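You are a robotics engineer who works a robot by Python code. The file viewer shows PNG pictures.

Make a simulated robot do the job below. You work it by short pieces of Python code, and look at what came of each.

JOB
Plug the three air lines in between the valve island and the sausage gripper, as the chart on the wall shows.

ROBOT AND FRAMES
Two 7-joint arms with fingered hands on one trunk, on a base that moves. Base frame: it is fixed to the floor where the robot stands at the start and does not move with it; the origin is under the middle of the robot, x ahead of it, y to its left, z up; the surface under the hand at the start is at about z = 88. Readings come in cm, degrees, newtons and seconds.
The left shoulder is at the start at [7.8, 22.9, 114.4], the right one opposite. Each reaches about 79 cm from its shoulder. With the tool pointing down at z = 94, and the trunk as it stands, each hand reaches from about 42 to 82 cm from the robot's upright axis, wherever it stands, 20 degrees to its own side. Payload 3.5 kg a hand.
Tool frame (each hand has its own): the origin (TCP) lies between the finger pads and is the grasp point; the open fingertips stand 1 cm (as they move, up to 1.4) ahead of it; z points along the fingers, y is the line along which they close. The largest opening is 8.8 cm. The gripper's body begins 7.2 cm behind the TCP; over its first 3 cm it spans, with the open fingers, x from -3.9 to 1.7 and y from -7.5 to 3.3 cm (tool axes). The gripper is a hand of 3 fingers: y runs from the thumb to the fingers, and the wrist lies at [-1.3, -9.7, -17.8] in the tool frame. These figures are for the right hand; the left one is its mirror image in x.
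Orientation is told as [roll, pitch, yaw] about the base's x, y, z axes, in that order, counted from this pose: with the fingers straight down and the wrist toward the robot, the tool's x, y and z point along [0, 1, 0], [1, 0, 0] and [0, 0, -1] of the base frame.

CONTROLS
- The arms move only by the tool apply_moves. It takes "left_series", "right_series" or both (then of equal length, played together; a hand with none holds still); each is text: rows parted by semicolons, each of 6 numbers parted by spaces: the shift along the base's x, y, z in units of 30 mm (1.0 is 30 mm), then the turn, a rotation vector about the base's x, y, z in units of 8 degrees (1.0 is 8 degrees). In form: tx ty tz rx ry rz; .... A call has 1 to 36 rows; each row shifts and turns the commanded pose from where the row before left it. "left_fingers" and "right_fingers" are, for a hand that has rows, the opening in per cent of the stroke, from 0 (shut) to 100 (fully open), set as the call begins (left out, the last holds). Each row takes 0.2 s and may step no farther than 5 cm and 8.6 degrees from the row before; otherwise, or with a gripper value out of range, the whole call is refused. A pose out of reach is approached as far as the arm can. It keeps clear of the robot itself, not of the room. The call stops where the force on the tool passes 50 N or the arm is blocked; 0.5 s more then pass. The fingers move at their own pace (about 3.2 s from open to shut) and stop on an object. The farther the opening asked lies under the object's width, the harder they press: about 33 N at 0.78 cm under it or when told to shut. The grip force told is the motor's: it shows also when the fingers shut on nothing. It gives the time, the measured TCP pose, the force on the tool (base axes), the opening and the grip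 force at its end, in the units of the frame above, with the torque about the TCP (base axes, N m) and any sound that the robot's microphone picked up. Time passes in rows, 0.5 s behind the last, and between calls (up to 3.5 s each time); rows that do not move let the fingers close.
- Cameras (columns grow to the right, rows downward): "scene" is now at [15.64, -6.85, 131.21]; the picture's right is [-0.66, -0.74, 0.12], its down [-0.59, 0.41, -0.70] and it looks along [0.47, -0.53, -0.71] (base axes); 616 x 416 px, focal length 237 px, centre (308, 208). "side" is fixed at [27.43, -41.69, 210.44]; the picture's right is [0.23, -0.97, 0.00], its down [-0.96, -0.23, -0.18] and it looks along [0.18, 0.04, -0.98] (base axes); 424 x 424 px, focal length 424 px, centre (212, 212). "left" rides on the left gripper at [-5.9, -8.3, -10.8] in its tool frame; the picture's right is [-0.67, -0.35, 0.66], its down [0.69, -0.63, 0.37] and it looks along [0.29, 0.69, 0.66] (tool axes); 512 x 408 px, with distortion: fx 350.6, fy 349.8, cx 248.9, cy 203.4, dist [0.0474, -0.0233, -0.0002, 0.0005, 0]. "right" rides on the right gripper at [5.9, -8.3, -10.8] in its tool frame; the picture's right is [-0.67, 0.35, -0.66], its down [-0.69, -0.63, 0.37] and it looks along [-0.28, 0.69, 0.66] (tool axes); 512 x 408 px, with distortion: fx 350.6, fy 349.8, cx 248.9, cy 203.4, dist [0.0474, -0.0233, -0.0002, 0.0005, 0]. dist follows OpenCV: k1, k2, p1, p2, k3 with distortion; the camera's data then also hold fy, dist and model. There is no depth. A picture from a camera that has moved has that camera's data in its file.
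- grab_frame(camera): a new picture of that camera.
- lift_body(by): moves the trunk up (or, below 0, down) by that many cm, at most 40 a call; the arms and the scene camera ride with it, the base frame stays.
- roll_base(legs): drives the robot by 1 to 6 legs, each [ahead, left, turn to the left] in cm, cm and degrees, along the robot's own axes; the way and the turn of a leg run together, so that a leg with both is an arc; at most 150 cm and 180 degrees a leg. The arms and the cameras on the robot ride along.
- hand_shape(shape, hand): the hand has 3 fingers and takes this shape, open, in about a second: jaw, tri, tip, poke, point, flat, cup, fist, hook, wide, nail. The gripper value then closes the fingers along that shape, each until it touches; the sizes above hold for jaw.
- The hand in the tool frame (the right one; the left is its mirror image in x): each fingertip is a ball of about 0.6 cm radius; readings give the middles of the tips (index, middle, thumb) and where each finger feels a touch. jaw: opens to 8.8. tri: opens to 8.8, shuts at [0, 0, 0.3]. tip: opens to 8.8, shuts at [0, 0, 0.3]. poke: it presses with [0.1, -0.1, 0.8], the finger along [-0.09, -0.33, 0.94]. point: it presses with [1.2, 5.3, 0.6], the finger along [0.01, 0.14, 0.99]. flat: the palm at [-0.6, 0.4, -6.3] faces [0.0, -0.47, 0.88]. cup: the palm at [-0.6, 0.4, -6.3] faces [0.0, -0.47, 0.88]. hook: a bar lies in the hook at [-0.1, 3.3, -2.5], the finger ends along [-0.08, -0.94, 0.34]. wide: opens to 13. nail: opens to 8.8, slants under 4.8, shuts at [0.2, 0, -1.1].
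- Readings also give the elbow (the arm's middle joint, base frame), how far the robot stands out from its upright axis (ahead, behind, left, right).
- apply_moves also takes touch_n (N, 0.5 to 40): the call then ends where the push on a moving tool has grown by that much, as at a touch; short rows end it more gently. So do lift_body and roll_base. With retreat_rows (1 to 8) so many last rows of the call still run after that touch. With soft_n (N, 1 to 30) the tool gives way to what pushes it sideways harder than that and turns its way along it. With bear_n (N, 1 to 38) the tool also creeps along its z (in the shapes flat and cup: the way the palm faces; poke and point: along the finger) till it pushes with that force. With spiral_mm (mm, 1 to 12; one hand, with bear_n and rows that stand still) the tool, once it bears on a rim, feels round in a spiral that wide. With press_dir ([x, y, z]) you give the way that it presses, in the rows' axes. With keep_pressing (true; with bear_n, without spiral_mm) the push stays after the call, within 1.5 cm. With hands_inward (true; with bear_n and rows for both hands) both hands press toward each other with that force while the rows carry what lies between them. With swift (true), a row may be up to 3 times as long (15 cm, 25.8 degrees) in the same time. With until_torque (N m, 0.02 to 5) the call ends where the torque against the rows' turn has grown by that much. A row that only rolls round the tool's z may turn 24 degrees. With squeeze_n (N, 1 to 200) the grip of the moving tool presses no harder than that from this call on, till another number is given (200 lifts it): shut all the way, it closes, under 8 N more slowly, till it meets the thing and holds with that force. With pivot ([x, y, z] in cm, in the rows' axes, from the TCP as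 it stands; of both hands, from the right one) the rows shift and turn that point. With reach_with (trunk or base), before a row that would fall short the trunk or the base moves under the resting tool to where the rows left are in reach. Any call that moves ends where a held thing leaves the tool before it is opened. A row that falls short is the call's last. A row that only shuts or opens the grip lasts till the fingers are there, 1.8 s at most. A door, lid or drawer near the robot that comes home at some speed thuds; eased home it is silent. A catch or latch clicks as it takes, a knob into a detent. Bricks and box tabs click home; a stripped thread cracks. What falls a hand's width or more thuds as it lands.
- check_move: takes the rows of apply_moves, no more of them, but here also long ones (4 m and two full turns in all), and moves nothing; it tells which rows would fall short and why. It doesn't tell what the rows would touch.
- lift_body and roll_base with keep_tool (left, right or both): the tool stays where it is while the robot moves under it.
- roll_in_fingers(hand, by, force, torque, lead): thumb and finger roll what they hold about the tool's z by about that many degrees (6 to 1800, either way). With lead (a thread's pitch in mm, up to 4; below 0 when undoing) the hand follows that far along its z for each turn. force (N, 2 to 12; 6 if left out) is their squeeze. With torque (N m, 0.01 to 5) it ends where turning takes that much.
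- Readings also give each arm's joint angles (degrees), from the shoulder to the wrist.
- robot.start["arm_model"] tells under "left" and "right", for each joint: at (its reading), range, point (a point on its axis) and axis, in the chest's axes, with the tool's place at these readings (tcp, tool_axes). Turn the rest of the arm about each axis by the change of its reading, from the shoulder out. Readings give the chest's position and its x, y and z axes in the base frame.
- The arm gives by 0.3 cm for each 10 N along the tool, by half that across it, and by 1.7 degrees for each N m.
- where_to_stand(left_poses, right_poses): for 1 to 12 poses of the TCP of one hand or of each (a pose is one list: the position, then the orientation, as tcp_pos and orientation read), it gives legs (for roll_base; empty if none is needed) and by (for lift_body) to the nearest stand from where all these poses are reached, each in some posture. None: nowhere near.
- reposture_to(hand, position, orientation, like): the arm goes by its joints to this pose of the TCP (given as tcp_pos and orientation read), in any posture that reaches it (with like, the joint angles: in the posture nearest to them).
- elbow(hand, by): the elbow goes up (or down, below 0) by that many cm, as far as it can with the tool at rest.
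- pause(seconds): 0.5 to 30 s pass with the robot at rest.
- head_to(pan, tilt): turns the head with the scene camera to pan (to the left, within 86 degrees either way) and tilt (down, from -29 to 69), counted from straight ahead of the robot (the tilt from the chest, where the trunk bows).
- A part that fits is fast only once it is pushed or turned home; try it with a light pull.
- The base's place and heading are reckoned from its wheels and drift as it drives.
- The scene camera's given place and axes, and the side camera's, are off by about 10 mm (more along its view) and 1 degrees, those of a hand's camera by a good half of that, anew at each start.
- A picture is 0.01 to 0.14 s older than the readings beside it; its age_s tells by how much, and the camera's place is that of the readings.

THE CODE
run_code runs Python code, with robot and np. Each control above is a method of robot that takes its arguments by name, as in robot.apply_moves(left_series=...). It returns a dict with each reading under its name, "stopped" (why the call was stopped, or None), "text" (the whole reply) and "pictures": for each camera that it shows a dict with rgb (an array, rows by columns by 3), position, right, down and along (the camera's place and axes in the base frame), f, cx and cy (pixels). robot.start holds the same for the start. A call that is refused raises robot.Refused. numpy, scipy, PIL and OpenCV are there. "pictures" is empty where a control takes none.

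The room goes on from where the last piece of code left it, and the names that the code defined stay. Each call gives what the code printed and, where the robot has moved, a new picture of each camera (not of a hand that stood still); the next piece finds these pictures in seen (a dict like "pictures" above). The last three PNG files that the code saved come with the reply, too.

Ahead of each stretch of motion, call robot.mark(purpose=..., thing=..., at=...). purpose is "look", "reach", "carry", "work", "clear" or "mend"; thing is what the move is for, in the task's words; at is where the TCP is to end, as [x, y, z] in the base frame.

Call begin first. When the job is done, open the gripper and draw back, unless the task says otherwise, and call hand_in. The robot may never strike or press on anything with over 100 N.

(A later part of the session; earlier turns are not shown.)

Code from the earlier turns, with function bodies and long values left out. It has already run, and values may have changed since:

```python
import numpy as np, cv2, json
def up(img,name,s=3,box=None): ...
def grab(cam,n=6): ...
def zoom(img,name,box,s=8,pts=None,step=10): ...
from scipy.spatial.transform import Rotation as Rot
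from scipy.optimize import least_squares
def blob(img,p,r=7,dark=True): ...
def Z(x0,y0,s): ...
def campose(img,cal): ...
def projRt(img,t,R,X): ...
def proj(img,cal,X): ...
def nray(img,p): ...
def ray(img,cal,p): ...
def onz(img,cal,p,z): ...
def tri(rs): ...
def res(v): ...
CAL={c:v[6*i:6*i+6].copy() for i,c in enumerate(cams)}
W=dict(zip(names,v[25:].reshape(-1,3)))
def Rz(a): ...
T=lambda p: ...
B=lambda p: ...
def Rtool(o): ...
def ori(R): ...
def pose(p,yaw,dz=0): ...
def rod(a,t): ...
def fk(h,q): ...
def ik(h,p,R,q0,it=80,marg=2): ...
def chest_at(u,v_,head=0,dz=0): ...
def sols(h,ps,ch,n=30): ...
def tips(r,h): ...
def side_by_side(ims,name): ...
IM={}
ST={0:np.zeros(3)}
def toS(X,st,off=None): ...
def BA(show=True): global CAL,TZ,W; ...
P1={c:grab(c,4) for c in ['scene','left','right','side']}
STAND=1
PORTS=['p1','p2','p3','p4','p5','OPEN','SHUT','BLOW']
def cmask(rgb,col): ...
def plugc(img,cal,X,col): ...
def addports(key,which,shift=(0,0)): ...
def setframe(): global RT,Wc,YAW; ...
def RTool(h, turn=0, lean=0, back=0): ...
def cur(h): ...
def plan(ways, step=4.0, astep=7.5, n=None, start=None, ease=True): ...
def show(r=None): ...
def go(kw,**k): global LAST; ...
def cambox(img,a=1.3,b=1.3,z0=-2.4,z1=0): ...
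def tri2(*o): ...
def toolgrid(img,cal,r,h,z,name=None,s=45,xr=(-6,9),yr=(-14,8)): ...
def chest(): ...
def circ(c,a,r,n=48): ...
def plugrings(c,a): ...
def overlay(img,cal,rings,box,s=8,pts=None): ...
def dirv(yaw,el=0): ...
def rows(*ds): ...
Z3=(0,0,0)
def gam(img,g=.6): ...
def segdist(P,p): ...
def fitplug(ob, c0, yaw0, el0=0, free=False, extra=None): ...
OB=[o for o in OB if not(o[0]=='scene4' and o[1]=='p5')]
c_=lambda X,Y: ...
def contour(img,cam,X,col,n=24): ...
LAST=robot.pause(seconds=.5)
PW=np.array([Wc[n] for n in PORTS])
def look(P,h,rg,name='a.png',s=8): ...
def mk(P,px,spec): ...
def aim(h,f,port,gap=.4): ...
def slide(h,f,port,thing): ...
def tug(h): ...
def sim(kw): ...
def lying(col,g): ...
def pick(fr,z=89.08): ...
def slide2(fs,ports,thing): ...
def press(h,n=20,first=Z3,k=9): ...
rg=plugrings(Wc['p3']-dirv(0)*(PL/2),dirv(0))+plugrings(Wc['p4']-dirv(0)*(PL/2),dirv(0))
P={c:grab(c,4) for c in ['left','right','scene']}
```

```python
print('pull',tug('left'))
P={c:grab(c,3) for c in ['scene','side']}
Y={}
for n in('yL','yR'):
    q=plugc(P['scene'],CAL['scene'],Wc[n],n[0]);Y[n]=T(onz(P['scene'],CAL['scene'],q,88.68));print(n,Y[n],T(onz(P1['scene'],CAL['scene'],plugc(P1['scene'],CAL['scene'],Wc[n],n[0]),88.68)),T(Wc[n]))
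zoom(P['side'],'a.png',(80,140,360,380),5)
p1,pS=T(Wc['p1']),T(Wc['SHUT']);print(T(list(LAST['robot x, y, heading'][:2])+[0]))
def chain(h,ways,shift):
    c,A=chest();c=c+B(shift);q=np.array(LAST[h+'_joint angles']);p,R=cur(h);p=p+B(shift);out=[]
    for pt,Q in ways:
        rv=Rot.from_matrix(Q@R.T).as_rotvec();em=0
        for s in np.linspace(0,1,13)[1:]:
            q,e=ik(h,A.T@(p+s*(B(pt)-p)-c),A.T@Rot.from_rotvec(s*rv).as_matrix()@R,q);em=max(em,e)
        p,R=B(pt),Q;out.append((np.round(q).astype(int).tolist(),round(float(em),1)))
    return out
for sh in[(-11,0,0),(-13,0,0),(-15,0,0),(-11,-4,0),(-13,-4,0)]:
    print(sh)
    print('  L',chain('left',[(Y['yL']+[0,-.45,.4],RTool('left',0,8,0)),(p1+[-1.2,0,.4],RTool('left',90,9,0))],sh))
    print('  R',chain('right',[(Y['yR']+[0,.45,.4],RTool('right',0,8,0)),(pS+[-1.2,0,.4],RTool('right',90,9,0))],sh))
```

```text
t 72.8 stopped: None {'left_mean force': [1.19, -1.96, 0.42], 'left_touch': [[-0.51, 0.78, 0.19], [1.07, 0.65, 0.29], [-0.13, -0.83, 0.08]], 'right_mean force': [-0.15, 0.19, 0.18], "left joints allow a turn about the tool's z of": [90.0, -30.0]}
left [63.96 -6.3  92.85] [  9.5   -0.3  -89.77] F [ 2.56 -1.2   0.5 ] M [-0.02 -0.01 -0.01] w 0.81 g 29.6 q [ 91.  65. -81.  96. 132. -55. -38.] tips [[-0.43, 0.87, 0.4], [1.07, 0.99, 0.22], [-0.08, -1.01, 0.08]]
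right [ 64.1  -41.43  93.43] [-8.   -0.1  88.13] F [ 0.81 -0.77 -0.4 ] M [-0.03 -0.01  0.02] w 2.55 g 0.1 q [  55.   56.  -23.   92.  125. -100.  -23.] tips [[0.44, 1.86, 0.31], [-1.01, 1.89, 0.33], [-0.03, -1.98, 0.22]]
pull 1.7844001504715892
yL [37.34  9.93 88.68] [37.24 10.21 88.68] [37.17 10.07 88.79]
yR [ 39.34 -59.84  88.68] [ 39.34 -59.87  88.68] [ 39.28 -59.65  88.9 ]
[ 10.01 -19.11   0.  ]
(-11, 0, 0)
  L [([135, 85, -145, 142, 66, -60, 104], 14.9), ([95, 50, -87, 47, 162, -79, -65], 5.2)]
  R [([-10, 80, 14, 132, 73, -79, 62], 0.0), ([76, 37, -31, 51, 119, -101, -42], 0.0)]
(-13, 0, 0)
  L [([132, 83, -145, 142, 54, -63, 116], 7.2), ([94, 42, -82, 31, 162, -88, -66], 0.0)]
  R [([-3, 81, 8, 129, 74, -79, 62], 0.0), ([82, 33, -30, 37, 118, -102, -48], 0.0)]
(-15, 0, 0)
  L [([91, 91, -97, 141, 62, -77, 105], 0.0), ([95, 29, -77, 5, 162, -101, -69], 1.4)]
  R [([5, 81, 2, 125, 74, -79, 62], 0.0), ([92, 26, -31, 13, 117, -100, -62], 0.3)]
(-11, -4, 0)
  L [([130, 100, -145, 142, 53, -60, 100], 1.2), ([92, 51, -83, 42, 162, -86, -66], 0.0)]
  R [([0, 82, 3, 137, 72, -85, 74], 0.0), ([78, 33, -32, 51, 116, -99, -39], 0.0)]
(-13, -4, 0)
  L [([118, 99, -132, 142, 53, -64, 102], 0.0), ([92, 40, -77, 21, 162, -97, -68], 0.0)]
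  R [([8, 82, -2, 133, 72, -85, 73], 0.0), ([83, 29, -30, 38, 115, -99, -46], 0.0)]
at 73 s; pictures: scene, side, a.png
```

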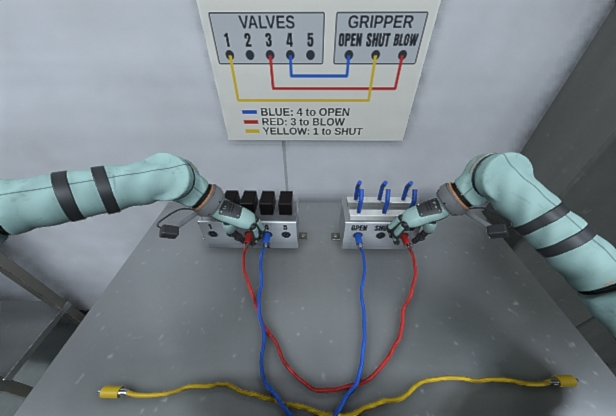

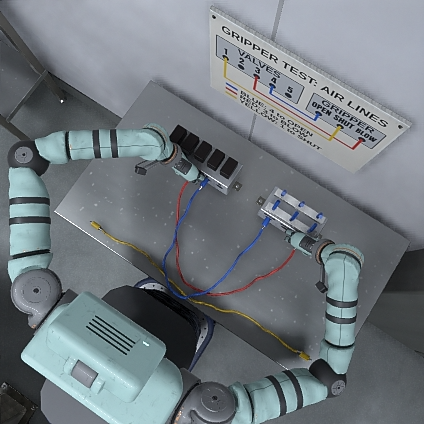

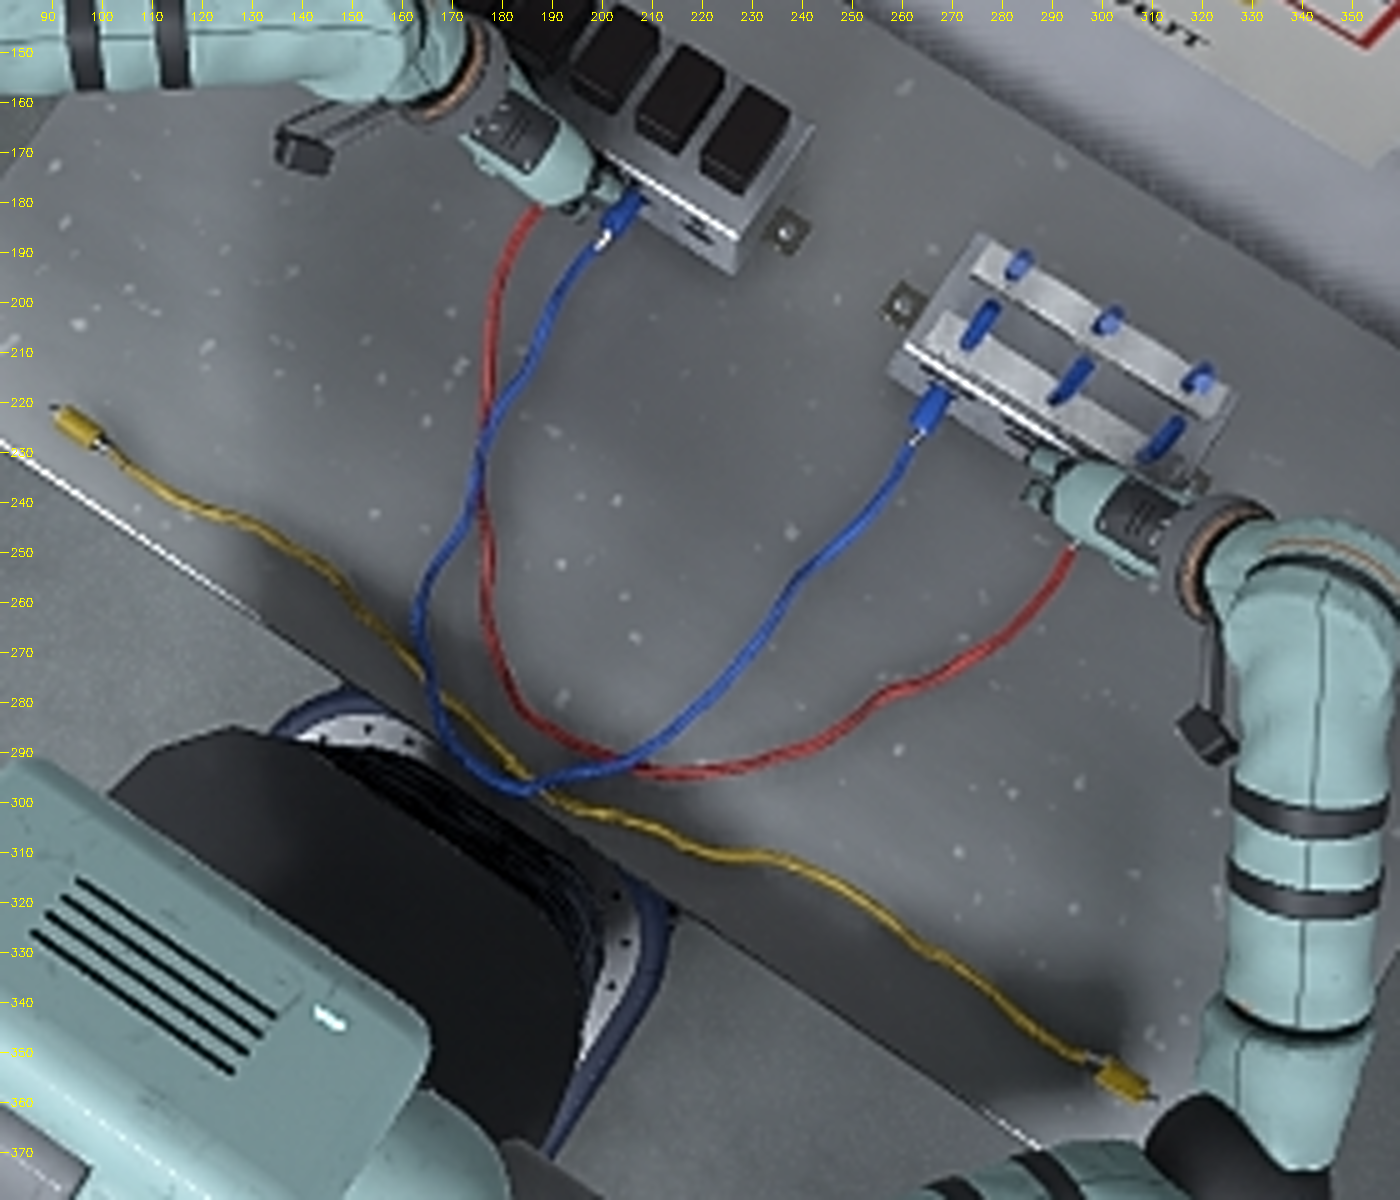

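```python
go(dict(left_series=rows((-.2,0,0),Z3,Z3)));Fu=T(LAST['left_mean force'])[0];print('pull',Fu)
if Fu>4:
    robot.mark(purpose='clear',thing='red air line',at=[float(x) for x in cur('right')[0]+B([-2.5,0,4.5])])
    go(dict(left_series=rows((.25,0,0),Z3,Z3,(-.2,0,.7),(-.7,0,1.8),(-1.2,.3,2.)),right_series=rows(Z3,Z3,Z3,(-.2,0,.7),(-.7,0,1.8),(-1.2,-.3,1.6))),left_fingers=28,right_fingers=30)
    if T(LAST['left_tcp_pos'])[2]>96.5 and LAST['stopped'] is None:
        robot.mark(purpose='reach',thing='both plugs of the yellow air line',at=[float(x) for x in B(Y['yR'])])
        LAST=robot.roll_base(legs=[[-17,-1,0]]);show();print(T(list(LAST['robot x, y, heading'][:2])+[0]),LAST['robot x, y, heading'])
```

```text
t 73.5 stopped: None {'left_mean force': [5.64, -3.21, 0.34], 'left_touch': [[-0.51, 0.65, 0.17], [0.97, 0.77, 0.15], [0.0, -0.72, 0.08]], 'right_mean force': [-0.42, -0.26, 0.15], "left joints allow a turn about the tool's z of": [90.0, -30.0]}
left [63.94 -6.12 92.9 ] [  9.6   -0.3  -89.67] F [ 6.31 -0.7   0.5 ] M [-0.06  0.02  0.  ] w 0.82 g 30.1 q [ 91.  65. -81.  97. 132. -55. -38.] tips [[-0.49, 0.93, 0.34], [1.06, 1.1, 0.28], [0.04, -1.04, 0.02]]
right [ 64.1  -41.42  93.42] [-8.   -0.1  88.13] F [ 1.16 -0.86  0.2 ] M [ 0.   -0.01 -0.02] w 2.55 g 0.2 q [  55.   56.  -23.   92.  125. -100.  -23.] tips [[0.44, 1.86, 0.31], [-1.01, 1.89, 0.33], [-0.03, -1.98, 0.22]]
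pull 6.394551322237204
t 75.2 stopped: None {"left joints allow a turn about the tool's z of": [70.0, -30.0], "right joints allow a turn about the tool's z of": [130.0, -50.0]}
left [61.85 -6.01 97.45] [  9.6   -0.3  -89.67] F [ 0.67 -0.08  0.  ] M [0. 0. 0.] w 2.47 g 0.0 q [ 95.  69. -79. 102. 135. -59. -33.] tips [[-0.48, 1.71, 0.33], [0.95, 1.72, 0.31], [0.0, -1.86, 0.25]]
right [ 61.97 -41.74  97.6 ] [-8.1   0.   88.23] F [ 0.01 -0.32  0.8 ] M [0.   0.02 0.02] w 2.55 g 0.0 q [  57.   61.  -23.   98.  131. -102.  -18.] tips [[0.44, 1.86, 0.31], [-1.01, 1.89, 0.33], [-0.03, -1.98, 0.22]]
t 77.2 stopped: None {}
left [45.3  -6.96 97.39] [  9.5   -0.3  -89.77] F [-0.54  0.02  0.5 ] M [ 0.01  0.03 -0.01] w 2.47 g 0.0 q [ 95.  69. -79. 102. 135. -59. -33.] tips [[-0.48, 1.71, 0.33], [0.95, 1.72, 0.31], [0.0, -1.86, 0.25]]
right [ 45.37 -42.93  97.66] [-7.8  -0.1  88.13] F [-0.1   0.28  0.1 ] M [ 0.01 -0.01 -0.01] w 2.55 g 0.0 q [  57.   61.  -23.   97.  131. -102.  -18.] tips [[0.44, 1.86, 0.31], [-1.01, 1.89, 0.33], [-0.03, -1.98, 0.22]]
[ -6.65 -20.89   0.  ] [-13.34, -17.4, -19.7]
at 77 s; pictures: scene, right, left, side
```

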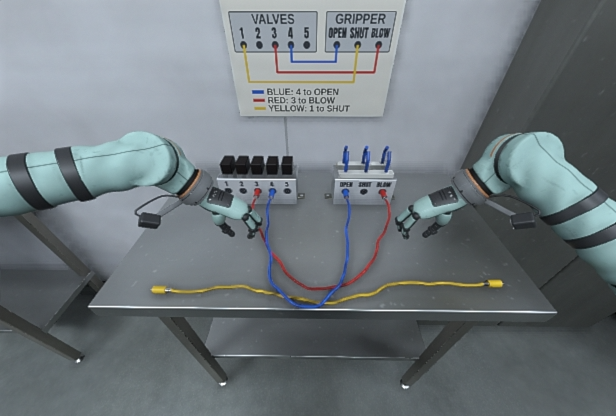

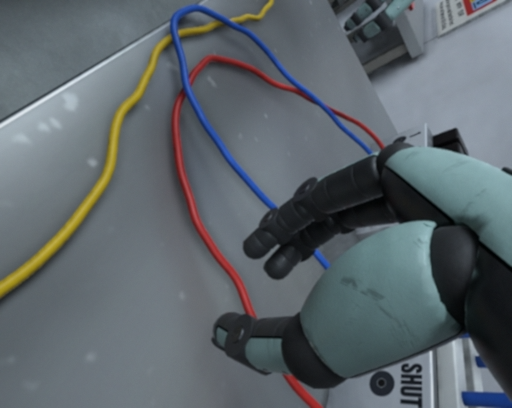

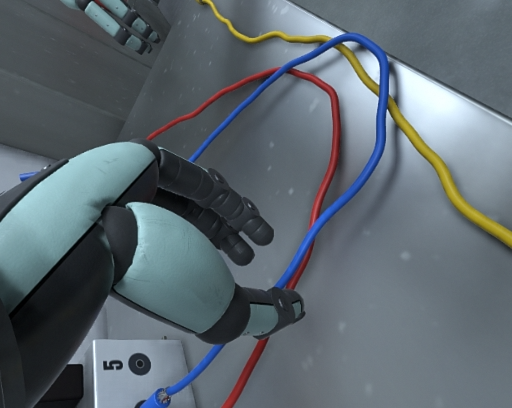

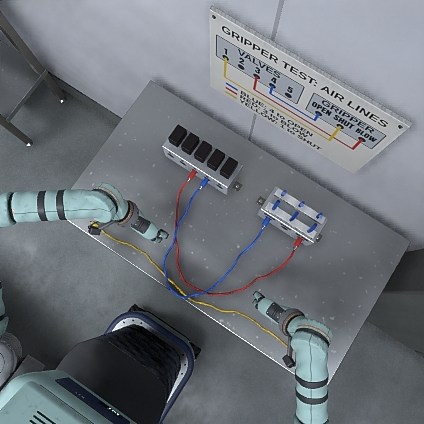

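```python
def relocate(st,P,which):
    global STAND,PW
    ST[st]=ST[STAND].copy();n0=len(OB)
    for c,ns in which.items():
        IM[f'{c}s{st}']=dict(P[c],cam=c,stand=st);addports(f'{c}s{st}',ns)
    o0=ST[st].copy()
    def rs(o): return np.r_[np.ravel([(proj(IM[k],CAL[IM[k]['cam']],toS(W[n],0,o))-p)/(s if IM[k]['cam']=='scene' else 3*s) for k,n,p,s in OB[n0:]]),(o-o0)/[1,1,.15]]
    s=least_squares(rs,o0,loss='soft_l1');ST[st]=s.x;STAND=st;setframe();PW=np.array([Wc[n] for n in PORTS]);print(ST,s.fun)
P={c:grab(c,4) for c in ['left','right','scene']}
old=T(Wc['p5']);relocate(2,P,{'scene':['p2','p5','SHUT'],'left':['p5'],'right':['SHUT']});print(T(Wc['p5'])-old)
for n in('yL','yR'):
    q=plugc(P['scene'],CAL['scene'],Wc[n],n[0]);Y[n]=T(onz(P['scene'],CAL['scene'],q,88.68));print(n,Y[n],T(Wc[n]))
w={'left':[((41,0,97),RTool('left',50,8,0)),(Y['yL']+[0,-.45,3.2],RTool('left',0,8,0))],'right':[((42,-50,97),RTool('right',50,8,0)),(Y['yR']+[0,.45,3.2],RTool('right',0,8,0))]}
kw=plan(w,step=3.2,astep=7.5);c=robot.check_move(**kw);print(c['text'].split('\n')[0]);sim(kw)
if c['text'].startswith('every row') and abs(Y['yL'][0]-37.3)<1.5 and abs(Y['yR'][0]-39.3)<1.5:
    go(kw,left_fingers=32,right_fingers=32)
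    fy,P=lying('y',{'left':Y['yL'],'right':Y['yR']})
```

```text
scenes2 p2 [241.44 190.72] [ 1.32 -0.33] [5.24 7.31]
scenes2 p5 [285.92 191.04] [ 1.02 -0.44] [5.37 7.22]
scenes2 SHUT [362.53 191.44] [ 0.74 -0.2 ] [5.26 7.23]
lefts2 p5 [140.39 363.68] [-1.23  0.08] [21.19 23.23]
rights2 SHUT [378.78 377.89] [2.65 4.11] [21.75 24.46]
{0: array([0., 0., 0.]), 1: array([0.1 , 0.58, 0.24]), 2: array([0.22, 0.27, 0.23])} [-0.94 -0.46 -0.27 -0.07  0.03 -0.88 -0.19 -1.22 -1.52  0.24  0.12 -0.31 -0.08]
[ 0.23 -0.24  0.  ]
yL [37.48  9.65 88.68] [37.39  9.84 88.79]
yR [ 39.5  -59.99  88.68] [ 39.51 -59.88  88.9 ]
every row is in reach
left [ 98.  94. -98. 138.  69. -74.  98.] 0.0 [[23.0, 24.0, 118.0], [20.0, 26.0, 120.0], [18.0, 28.0, 121.0], [15.0, 29.0, 121.0], [14.0, 29.0, 121.0], [13.0, 30.0, 121.0], [13.0, 30.0, 120.0]]
right [ 16.  88.  -7. 124.  79. -78.  65.] 0.0 [[20.0, -67.0, 104.0], [17.0, -69.0, 105.0], [14.0, -71.0, 106.0], [11.0, -73.0, 107.0], [8.0, -73.0, 109.0], [7.0, -74.0, 110.0], [6.0, -74.0, 110.0]]
t 80.5 stopped: None {"left joints allow a turn about the tool's z of": [140.0, -50.0], "right joints allow a turn about the tool's z of": [60.0, -120.0]}
left [37.47  9.17 91.98] [ 8.    0.   -0.16] F [ 0.37  0.45 -0.6 ] M [ 0.03 -0.01 -0.01] w 2.85 g 0.1 q [ 98.  94. -97. 138.  70. -74.  97.] tips [[-0.53, 1.94, 0.3], [0.89, 1.95, 0.29], [0.01, -2.05, 0.31]]
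right [ 39.52 -59.46  91.82] [-8.1   0.2  -0.06] F [0.73 0.05 0.3 ] M [0.01 0.04 0.01] w 2.67 g 0.0 q [ 16.  89.  -7. 124.  79. -79.  66.] tips [[0.44, 1.86, 0.31], [-0.96, 1.97, 0.29], [0.05, -2.11, 0.21]]
fit [37.35  9.53 88.66 90.41 -0.01] sd [0.02 0.03 0.02 1.03 0.29] res [ 0.5  0.3  0.3  0.2  0.1 -0.1  0.2  0.1  0.1 -0.   0.  -0.1 -0.  -0.1 -0.1 -0.2  0.6  0.6  0.4  0.4  0.2  0.2  0.4 -0.2 -1.2 -1.3  1.5  0.7 -0.1 -0. ]
fit [ 39.63 -59.84  88.65 -87.9   -0.07] sd [0.02 0.03 0.02 0.84 0.29] res [ 0.9  2.8  0.6  0.1  0.6  0.5  0.2  0.2  0.2  0.4  0.5  0.5  0.5  0.7  1.6  1.   1.1  0.8  0.5  0.   0.   0.   0.  -0.1 -0.1 -0.1 -0.1 -0.1 -0.1 -0.1 -0.1
  1.  -0.6 -0.2]
at 80 s; pictures: scene, right, left, side, a.png
```

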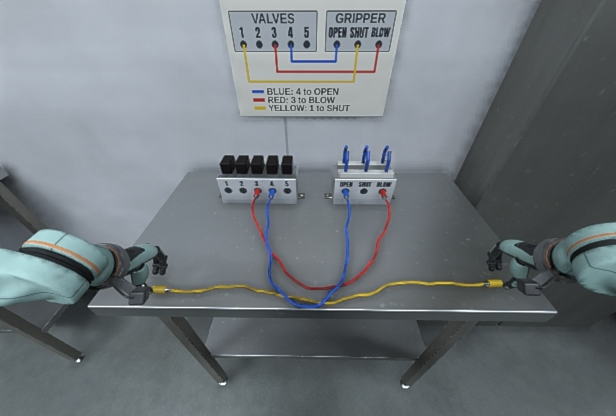

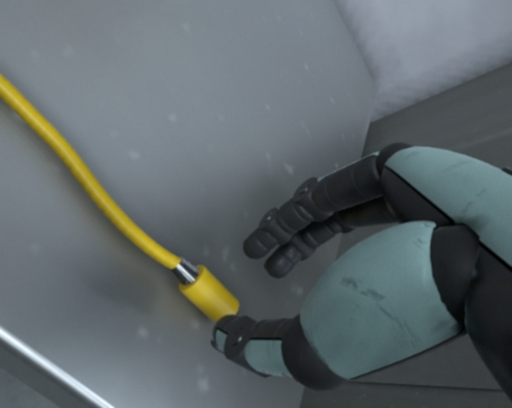

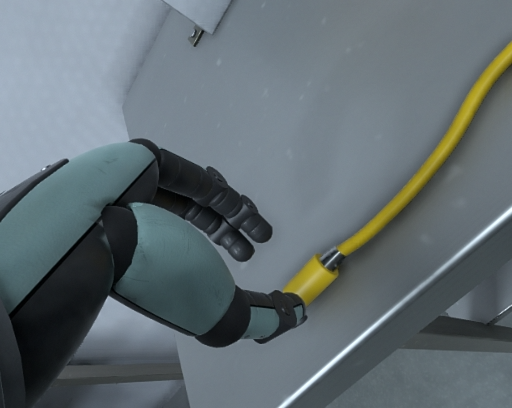

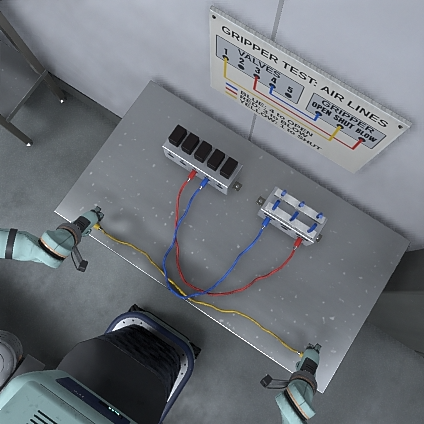

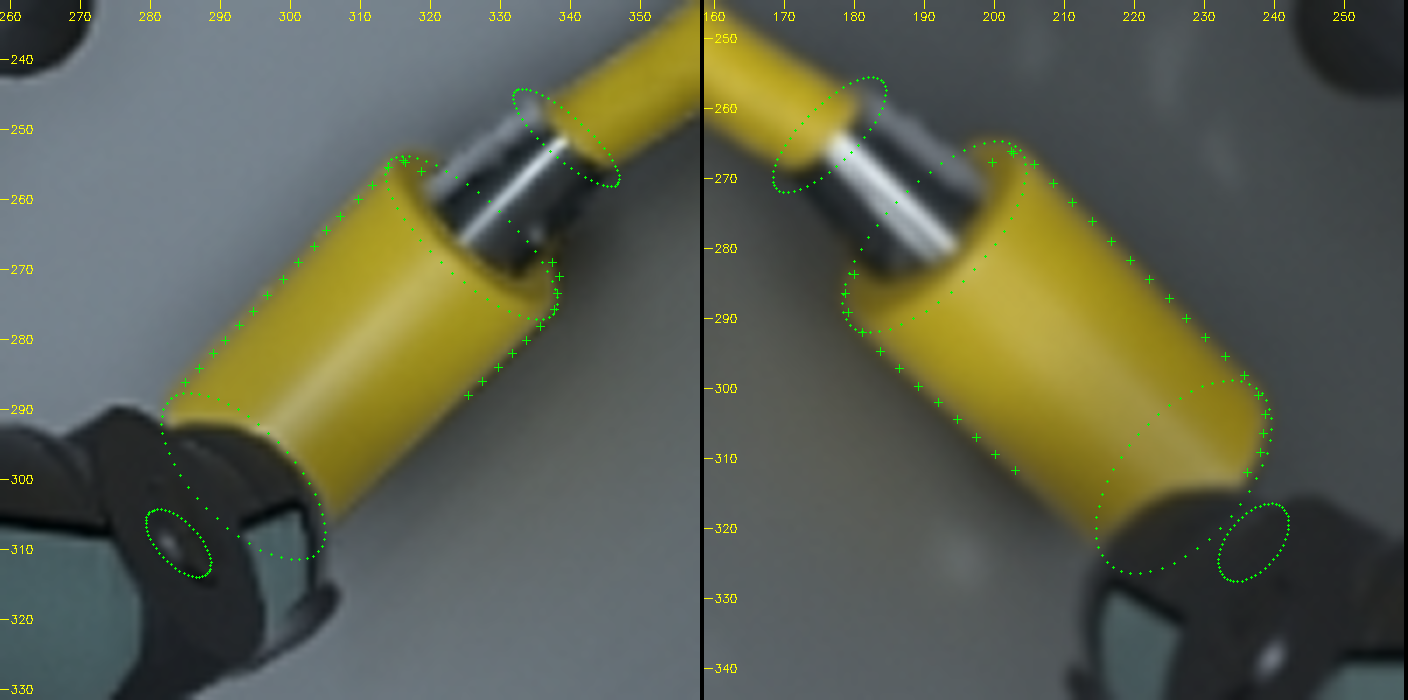

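```python
fy2={h:fy[h].copy() for h in fy};fy2['left'][1]-=.2
pick(fy2)
```

```text
t 82.2 stopped: None {'left_touch': [[-0.81, 2.11, 0.95], None, None], 'right_touch': [[0.82, 2.08, 0.97], None, None], "left joints allow a turn about the tool's z of": [160.0, -50.0], "right joints allow a turn about the tool's z of": [60.0, -140.0]}
left [37.44  8.76 89.02] [8.   0.1  0.74] F [0.31 0.32 3.  ] M [-0.04 -0.07  0.02] w 2.77 g 0.1 q [ 93.  91. -98. 137.  64. -74. 103.] tips [[-0.53, 1.94, 0.3], [0.89, 1.95, 0.29], [0.01, -2.05, 0.31]]
right [ 39.9  -59.49  89.15] [-8.1  -0.1   2.34] F [0.06 0.13 0.3 ] M [-0.03 -0.02 -0.02] w 2.9 g 0.1 q [ 15.  85.  -9. 123.  74. -75.  62.] tips [[0.54, 1.96, 0.22], [-0.96, 1.97, 0.29], [0.01, -2.08, 0.2]]
t 85.1 stopped: None {'left_mean force': [-0.61, -0.34, 3.42], 'left_touch': [[-1.01, 0.48, 0.35], [0.92, 0.93, 0.4], [0.06, -0.7, 0.18]], 'right_mean force': [0.01, -0.04, 2.37], 'right_touch': [[0.3, 0.82, 0.29], [-0.93, 0.66, 0.35], [0.02, -0.73, 0.31]], "left joints allow a turn about the tool's z of": [160.0, -50.0], "right joints allow a turn about the tool's z of": [60.0, -140.0]}
left [37.25  8.86 89.02] [8.   0.1  0.64] F [-1.08 -1.13  3.4 ] M [-0.01 -0.01  0.  ] w 0.8 g 20.3 q [ 93.  91. -98. 137.  64. -74. 103.] tips [[-1.11, 0.77, 0.22], [0.89, 1.2, 0.31], [0.18, -0.95, 0.15]]
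right [ 39.81 -59.52  88.93] [-8.1  -0.1   2.34] F [ 0.83 -0.23  0.9 ] M [-0.02  0.02  0.02] w 0.91 g 20.2 q [ 15.  85.  -9. 123.  74. -75.  62.] tips [[0.34, 1.07, 0.23], [-0.99, 0.99, 0.37], [0.0, -1.06, 0.24]]
at 85 s; pictures: scene, right, left, side, a.png
```

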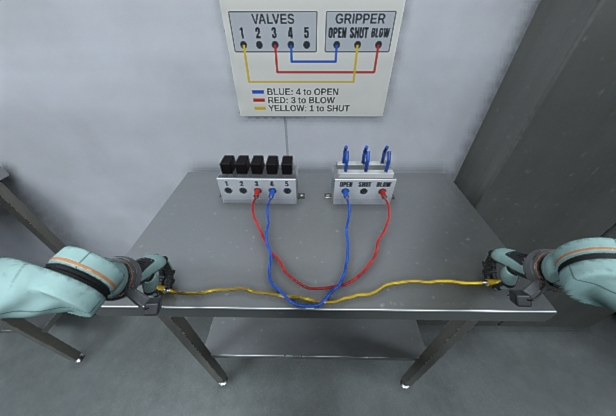

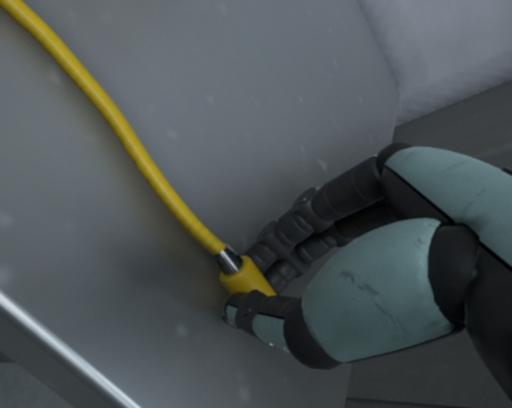

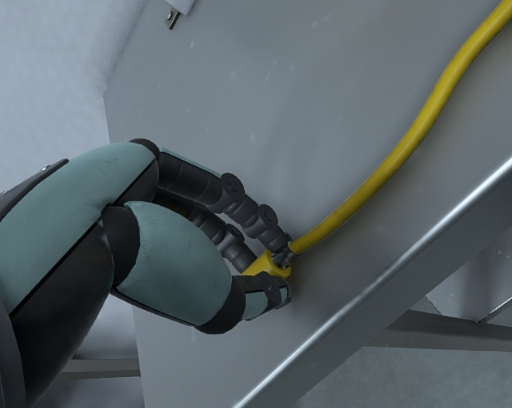

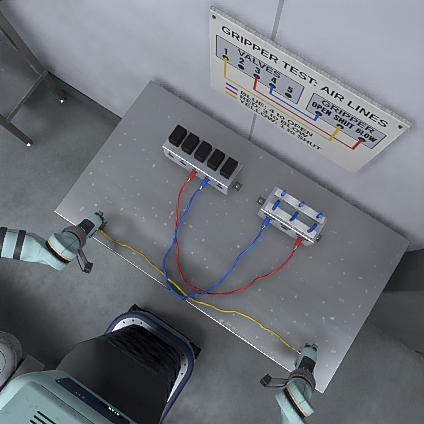

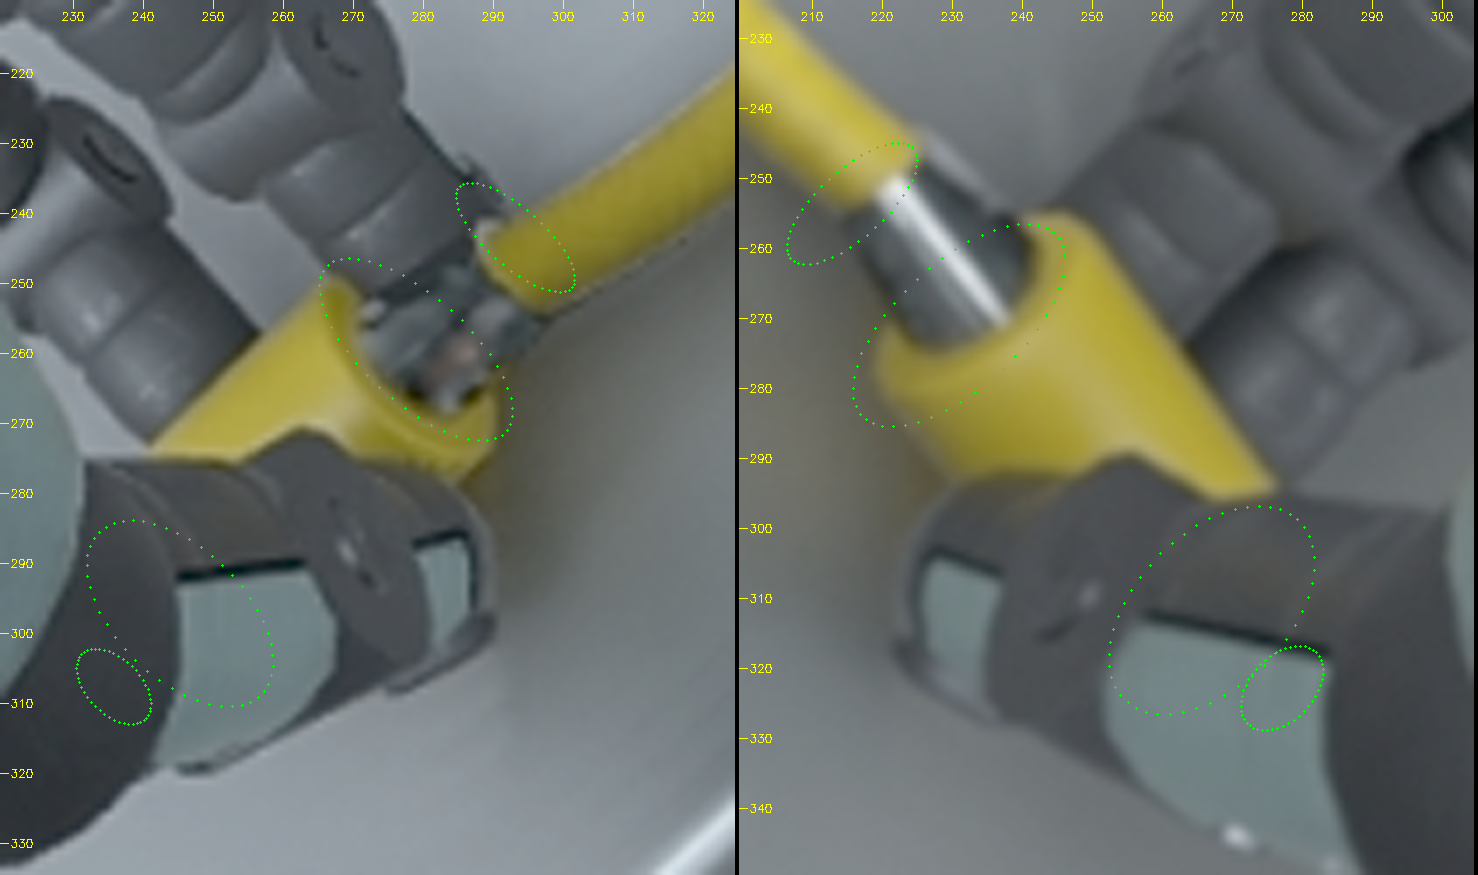

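```python
P={c:grab(c,3) for c in ['left','right']}
def inhand(img,h,pts,pose,ymid):
    p,R=pose;f=fitplug([(img,h,k,q,s) for k,q,s in pts],T(p)+[0,.4 if h=='left' else -.4,-.4],90 if h=='left' else -90,0,extra=lambda c,a:[((R.T@(c-.45*a-p))[1]-ymid)/.04]);print(h,'in tool',R.T@(B(f[:3])-p));return f
a=Z(220,210,7);b=lambda X,Y:Z(200,225,7)(X-739,Y)
f1=inhand(P['left'],'left',[('hull',[a(*p) for p in[(150,446),(255,342),(318,287),(497,405),(490,450),(465,480)]],.7),('collar',[a(512,268)],1.2),('rear',[a(335,350),a(385,425),a(440,455)],1.5)],cur('left'),0.0)
f2=inhand(P['right'],'right',[('hull',[b(*p) for p in[(1278,484),(1190,350),(1100,232),(1060,211),(1030,213),(873,360),(885,410),(945,478)]],.7),('collar',[b(885,172)],1.2),('rear',[b(1080,290),b(1020,365),b(930,395)],1.5)],cur('right'),0.0)
```

```text
fit [37.29  9.35 88.85 86.26  1.82] sd [0.04 0.05 0.06 1.83 2.16] res [ 0.  -0.1  0.8 -0.4  1.1  0.1  0.5 -0.6  0.7 -0.1  0.4  0.3]
left in tool [0.46 0.05 0.23]
fit [ 39.77 -59.89  88.64 -89.57  -2.59] sd [0.04 0.04 0.05 1.61 1.76] res [ 0.2 -1.8 -1.4  0.2  0.3 -0.2 -2.1 -1.4 -0.   0.8 -0.1 -0.6  0.6 -0.9]
right in tool [-0.32 -0.05  0.34]
at 85 s; pictures: none, as the robot has not moved
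```

```python
robot.mark(purpose='mend',thing='right grip on the yellow plug',at=[float(x) for x in cur('right')[0]+B([0,.25,0])])
go(dict(right_series=rows((0,0,.04),(0,.1,.04),(0,.15,0))),right_fingers=20)
go(dict(right_series=rows((0,0,-.08),*[Z3]*4)),right_fingers=0,squeeze_n=21)
P={c:grab(c,3) for c in ['left','right']}
side_by_side([zoom(gam(P[h]),None,box,7) for h,box in(('left',(220,210,325,335)),('right',(200,225,305,350)))],'a.png')
```

```text
t 86.8 stopped: None {'left_touch': [[-1.04, 0.5, 0.28], [0.89, 0.86, 0.47], [0.19, -0.72, 0.13]], 'right_touch': [[0.76, 1.62, 0.97], None, None], "right joints allow a turn about the tool's z of": [60.0, -140.0]}
left [37.25  8.86 89.02] [8.   0.1  0.64] F [-0.58 -2.23  3.7 ] M [-0.03 -0.02  0.  ] w 0.8 g 19.9 q [ 93.  91. -98. 137.  64. -74. 103.] tips [[-1.11, 0.77, 0.22], [0.89, 1.2, 0.31], [0.18, -0.95, 0.15]]
right [ 39.69 -59.15  89.09] [-8.2  -0.2   2.34] F [ 1.24 -1.36  1.3 ] M [ 0.01 -0.04 -0.02] w 1.86 g 0.1 q [ 15.  85.  -9. 124.  74. -76.  62.] tips [[0.39, 1.46, 0.31], [-0.97, 1.42, 0.33], [0.02, -1.54, 0.18]]
t 88.9 stopped: None {'left_mean force': [-0.59, -0.94, 3.31], 'left_touch': [[-0.96, 0.53, 0.4], [0.93, 0.89, 0.46], [0.25, -0.7, 0.18]], 'right_mean force': [-0.08, 0.49, 2.3], 'right_touch': [[0.6, 0.68, 0.22], [-0.83, 0.61, 0.33], [-0.01, -0.71, 0.32]], "right joints allow a turn about the tool's z of": [60.0, -140.0]}
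left [37.26  8.88 89.02] [8.   0.1  0.64] F [-1.87 -1.31  3.9 ] M [-0.02 -0.02  0.03] w 0.8 g 19.8 q [ 93.  91. -98. 137.  64. -74. 103.] tips [[-1.11, 0.77, 0.22], [0.89, 1.2, 0.31], [0.18, -0.95, 0.15]]
right [ 39.7  -59.2   89.08] [-8.1  -0.2   2.34] F [-0.08  0.5   3.1 ] M [-0.01 -0.04  0.01] w 0.77 g 20.7 q [ 15.  85.  -9. 123.  74. -76.  62.] tips [[0.66, 0.99, 0.3], [-0.88, 0.87, 0.3], [0.04, -1.07, 0.16]]
at 89 s; pictures: scene, side, a.png
```

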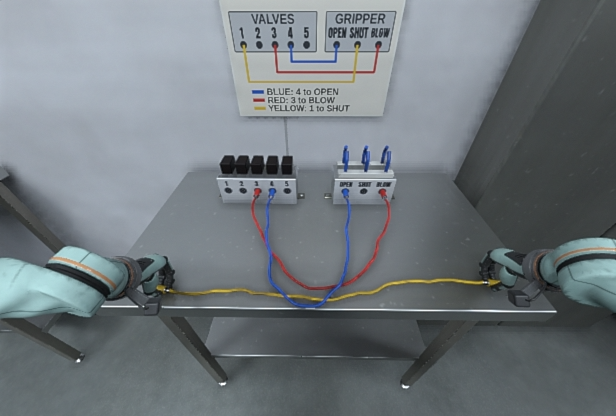

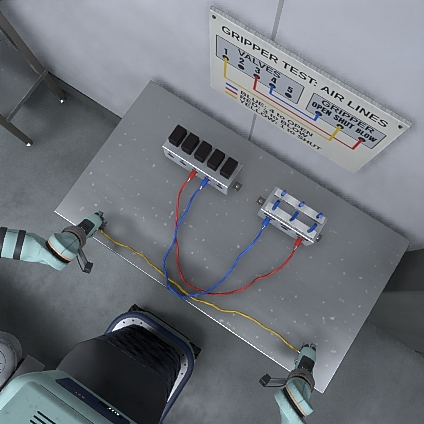

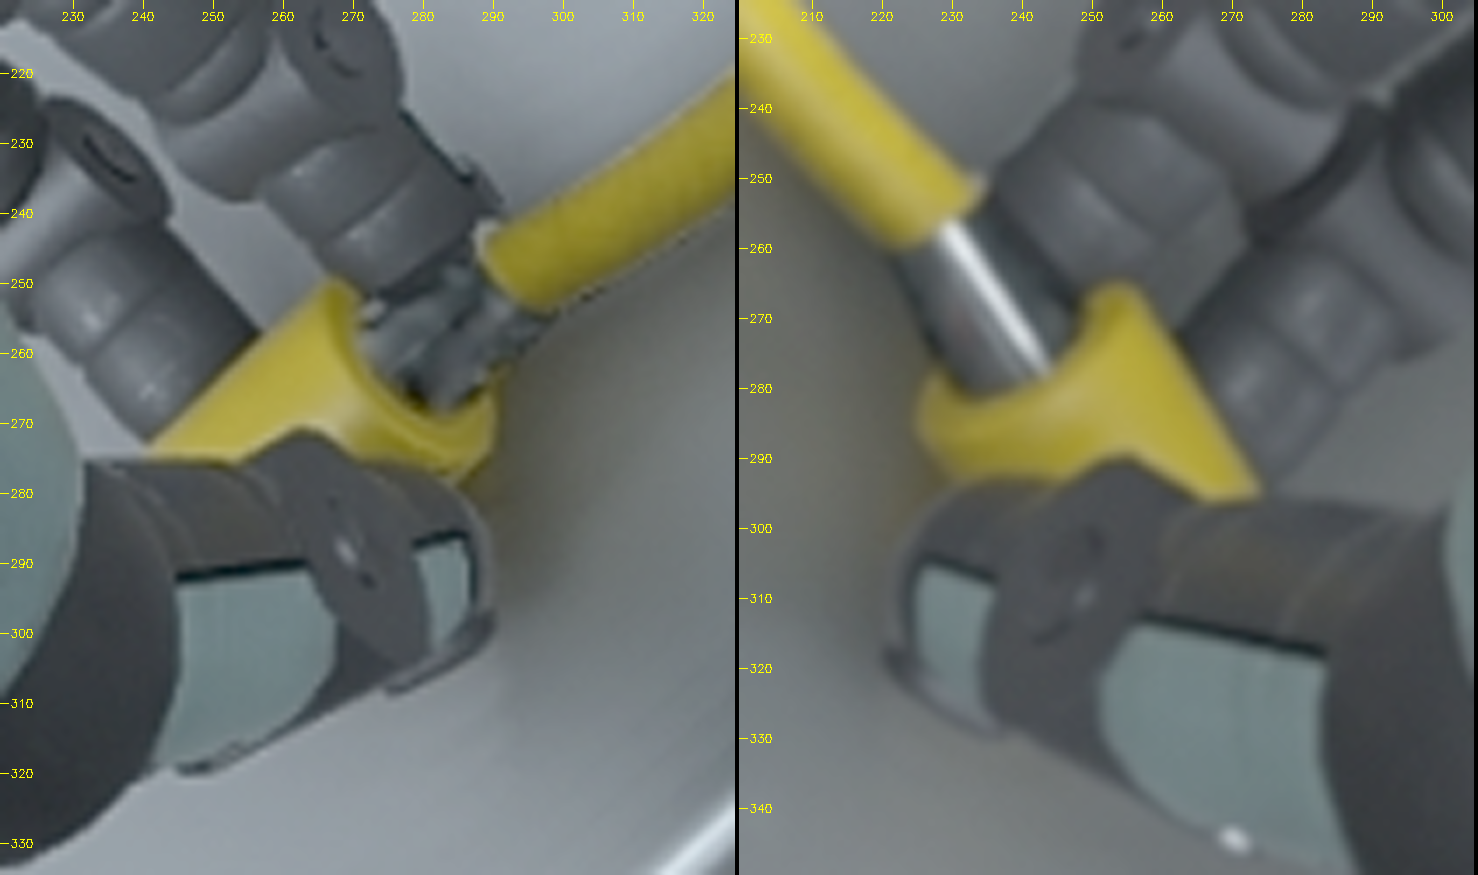

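```python
p1,pS=T(Wc['p1']),T(Wc['SHUT'])
w={'left':[((39.5,8.6,90.8),RTool('left',6,8,0)),((50,5.8,93.5),RTool('left',42,8,0))],
   'right':[((41.5,-58.7,91),RTool('right',8,8,0)),((50.5,-50.5,96.5),RTool('right',42,8,0))]}
kw=plan(w,step=2.2,astep=6);c=robot.check_move(**kw);print(c['text'].split('\n')[0]);sim(kw)
def held(): return all(LAST[h+'_width']>.35 and LAST[h+'_gripper_force']>10 for h in('left','right')) and LAST['stopped'] is None
if c['text'].startswith('every row'):
    robot.mark(purpose='carry',thing='yellow air line to port 1 and SHUT',at=[float(x) for x in B(pS+[-4.5,0,.4])]);go(kw)
    if held(): LAST=robot.roll_base(legs=[[8.5,.5,0]]);show()
P={c:grab(c,4) for c in ['left','right','scene']}
side_by_side([zoom(gam(P[h]),None,box,7) for h,box in(('left',(220,210,325,335)),('right',(200,225,305,350)))],'a.png')
```

```text
every row is in reach
left [ 98.  80. -95. 103. 102. -41.  12.] 0.0 [[14.0, 30.0, 119.0], [15.0, 30.0, 120.0], [16.0, 29.0, 120.0], [18.0, 28.0, 120.0], [19.0, 27.0, 119.0]]
right [ 52.  67. -22.  98. 102. -85.  13.] 0.0 [[6.0, -74.0, 108.0], [9.0, -73.0, 108.0], [12.0, -72.0, 107.0], [15.0, -70.0, 106.0], [18.0, -68.0, 105.0]]
t 91.4 stopped: None {'left_touch': [[-0.37, 0.54, 0.39], [0.94, 0.7, 0.43], [0.43, -0.85, 0.25]], 'right_touch': [[0.31, 0.78, 0.27], [-0.9, 0.63, 0.33], [-0.05, -0.75, 0.3]], "left joints allow a turn about the tool's z of": [100.0, -110.0], "right joints allow a turn about the tool's z of": [100.0, -90.0]}
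left [50.33  5.71 93.46] [  8.    -0.2  -42.06] F [-0.29  0.21  0.8 ] M [-0.02 -0.02  0.  ] w 0.52 g 14.1 q [ 98.  80. -94. 103. 102. -41.  12.] tips [[-0.58, 0.75, 0.4], [0.88, 0.97, 0.28], [0.36, -1.16, 0.2]]
right [ 50.54 -50.54  96.59] [-7.9  -0.1  41.84] F [ 0.26 -0.12 -0.4 ] M [ 0.01 -0.03 -0.01] w 0.77 g 14.9 q [ 52.  68. -22.  99. 102. -85.  13.] tips [[0.49, 1.01, 0.3], [-0.88, 0.87, 0.3], [0.04, -1.07, 0.16]]
t 93.1 stopped: None {'left_touch': [[-0.4, 0.54, 0.44], [0.86, 0.72, 0.39], [0.36, -0.9, 0.34]], 'right_touch': [[0.29, 0.78, 0.31], [-0.78, 0.52, 0.33], [-0.06, -0.77, 0.3]]}
left [58.58  6.34 93.66] [  8.    -0.2  -42.06] F [ 0.28  0.1  -0.1 ] M [-0.01  0.02 -0.01] w 0.53 g 14.0 q [ 98.  80. -94. 103. 102. -41.  12.] tips [[-0.58, 0.75, 0.4], [0.88, 0.97, 0.28], [0.36, -1.16, 0.2]]
right [ 59.11 -49.92  96.45] [-7.9  -0.1  41.84] F [ 0.2  -0.25 -0.8 ] M [ 0.01 -0.01  0.03] w 0.77 g 14.8 q [ 52.  68. -22.  99. 102. -85.  13.] tips [[0.49, 1.01, 0.3], [-0.88, 0.87, 0.3], [0.04, -1.07, 0.16]]
at 93 s; pictures: scene, right, left, side, a.png
```

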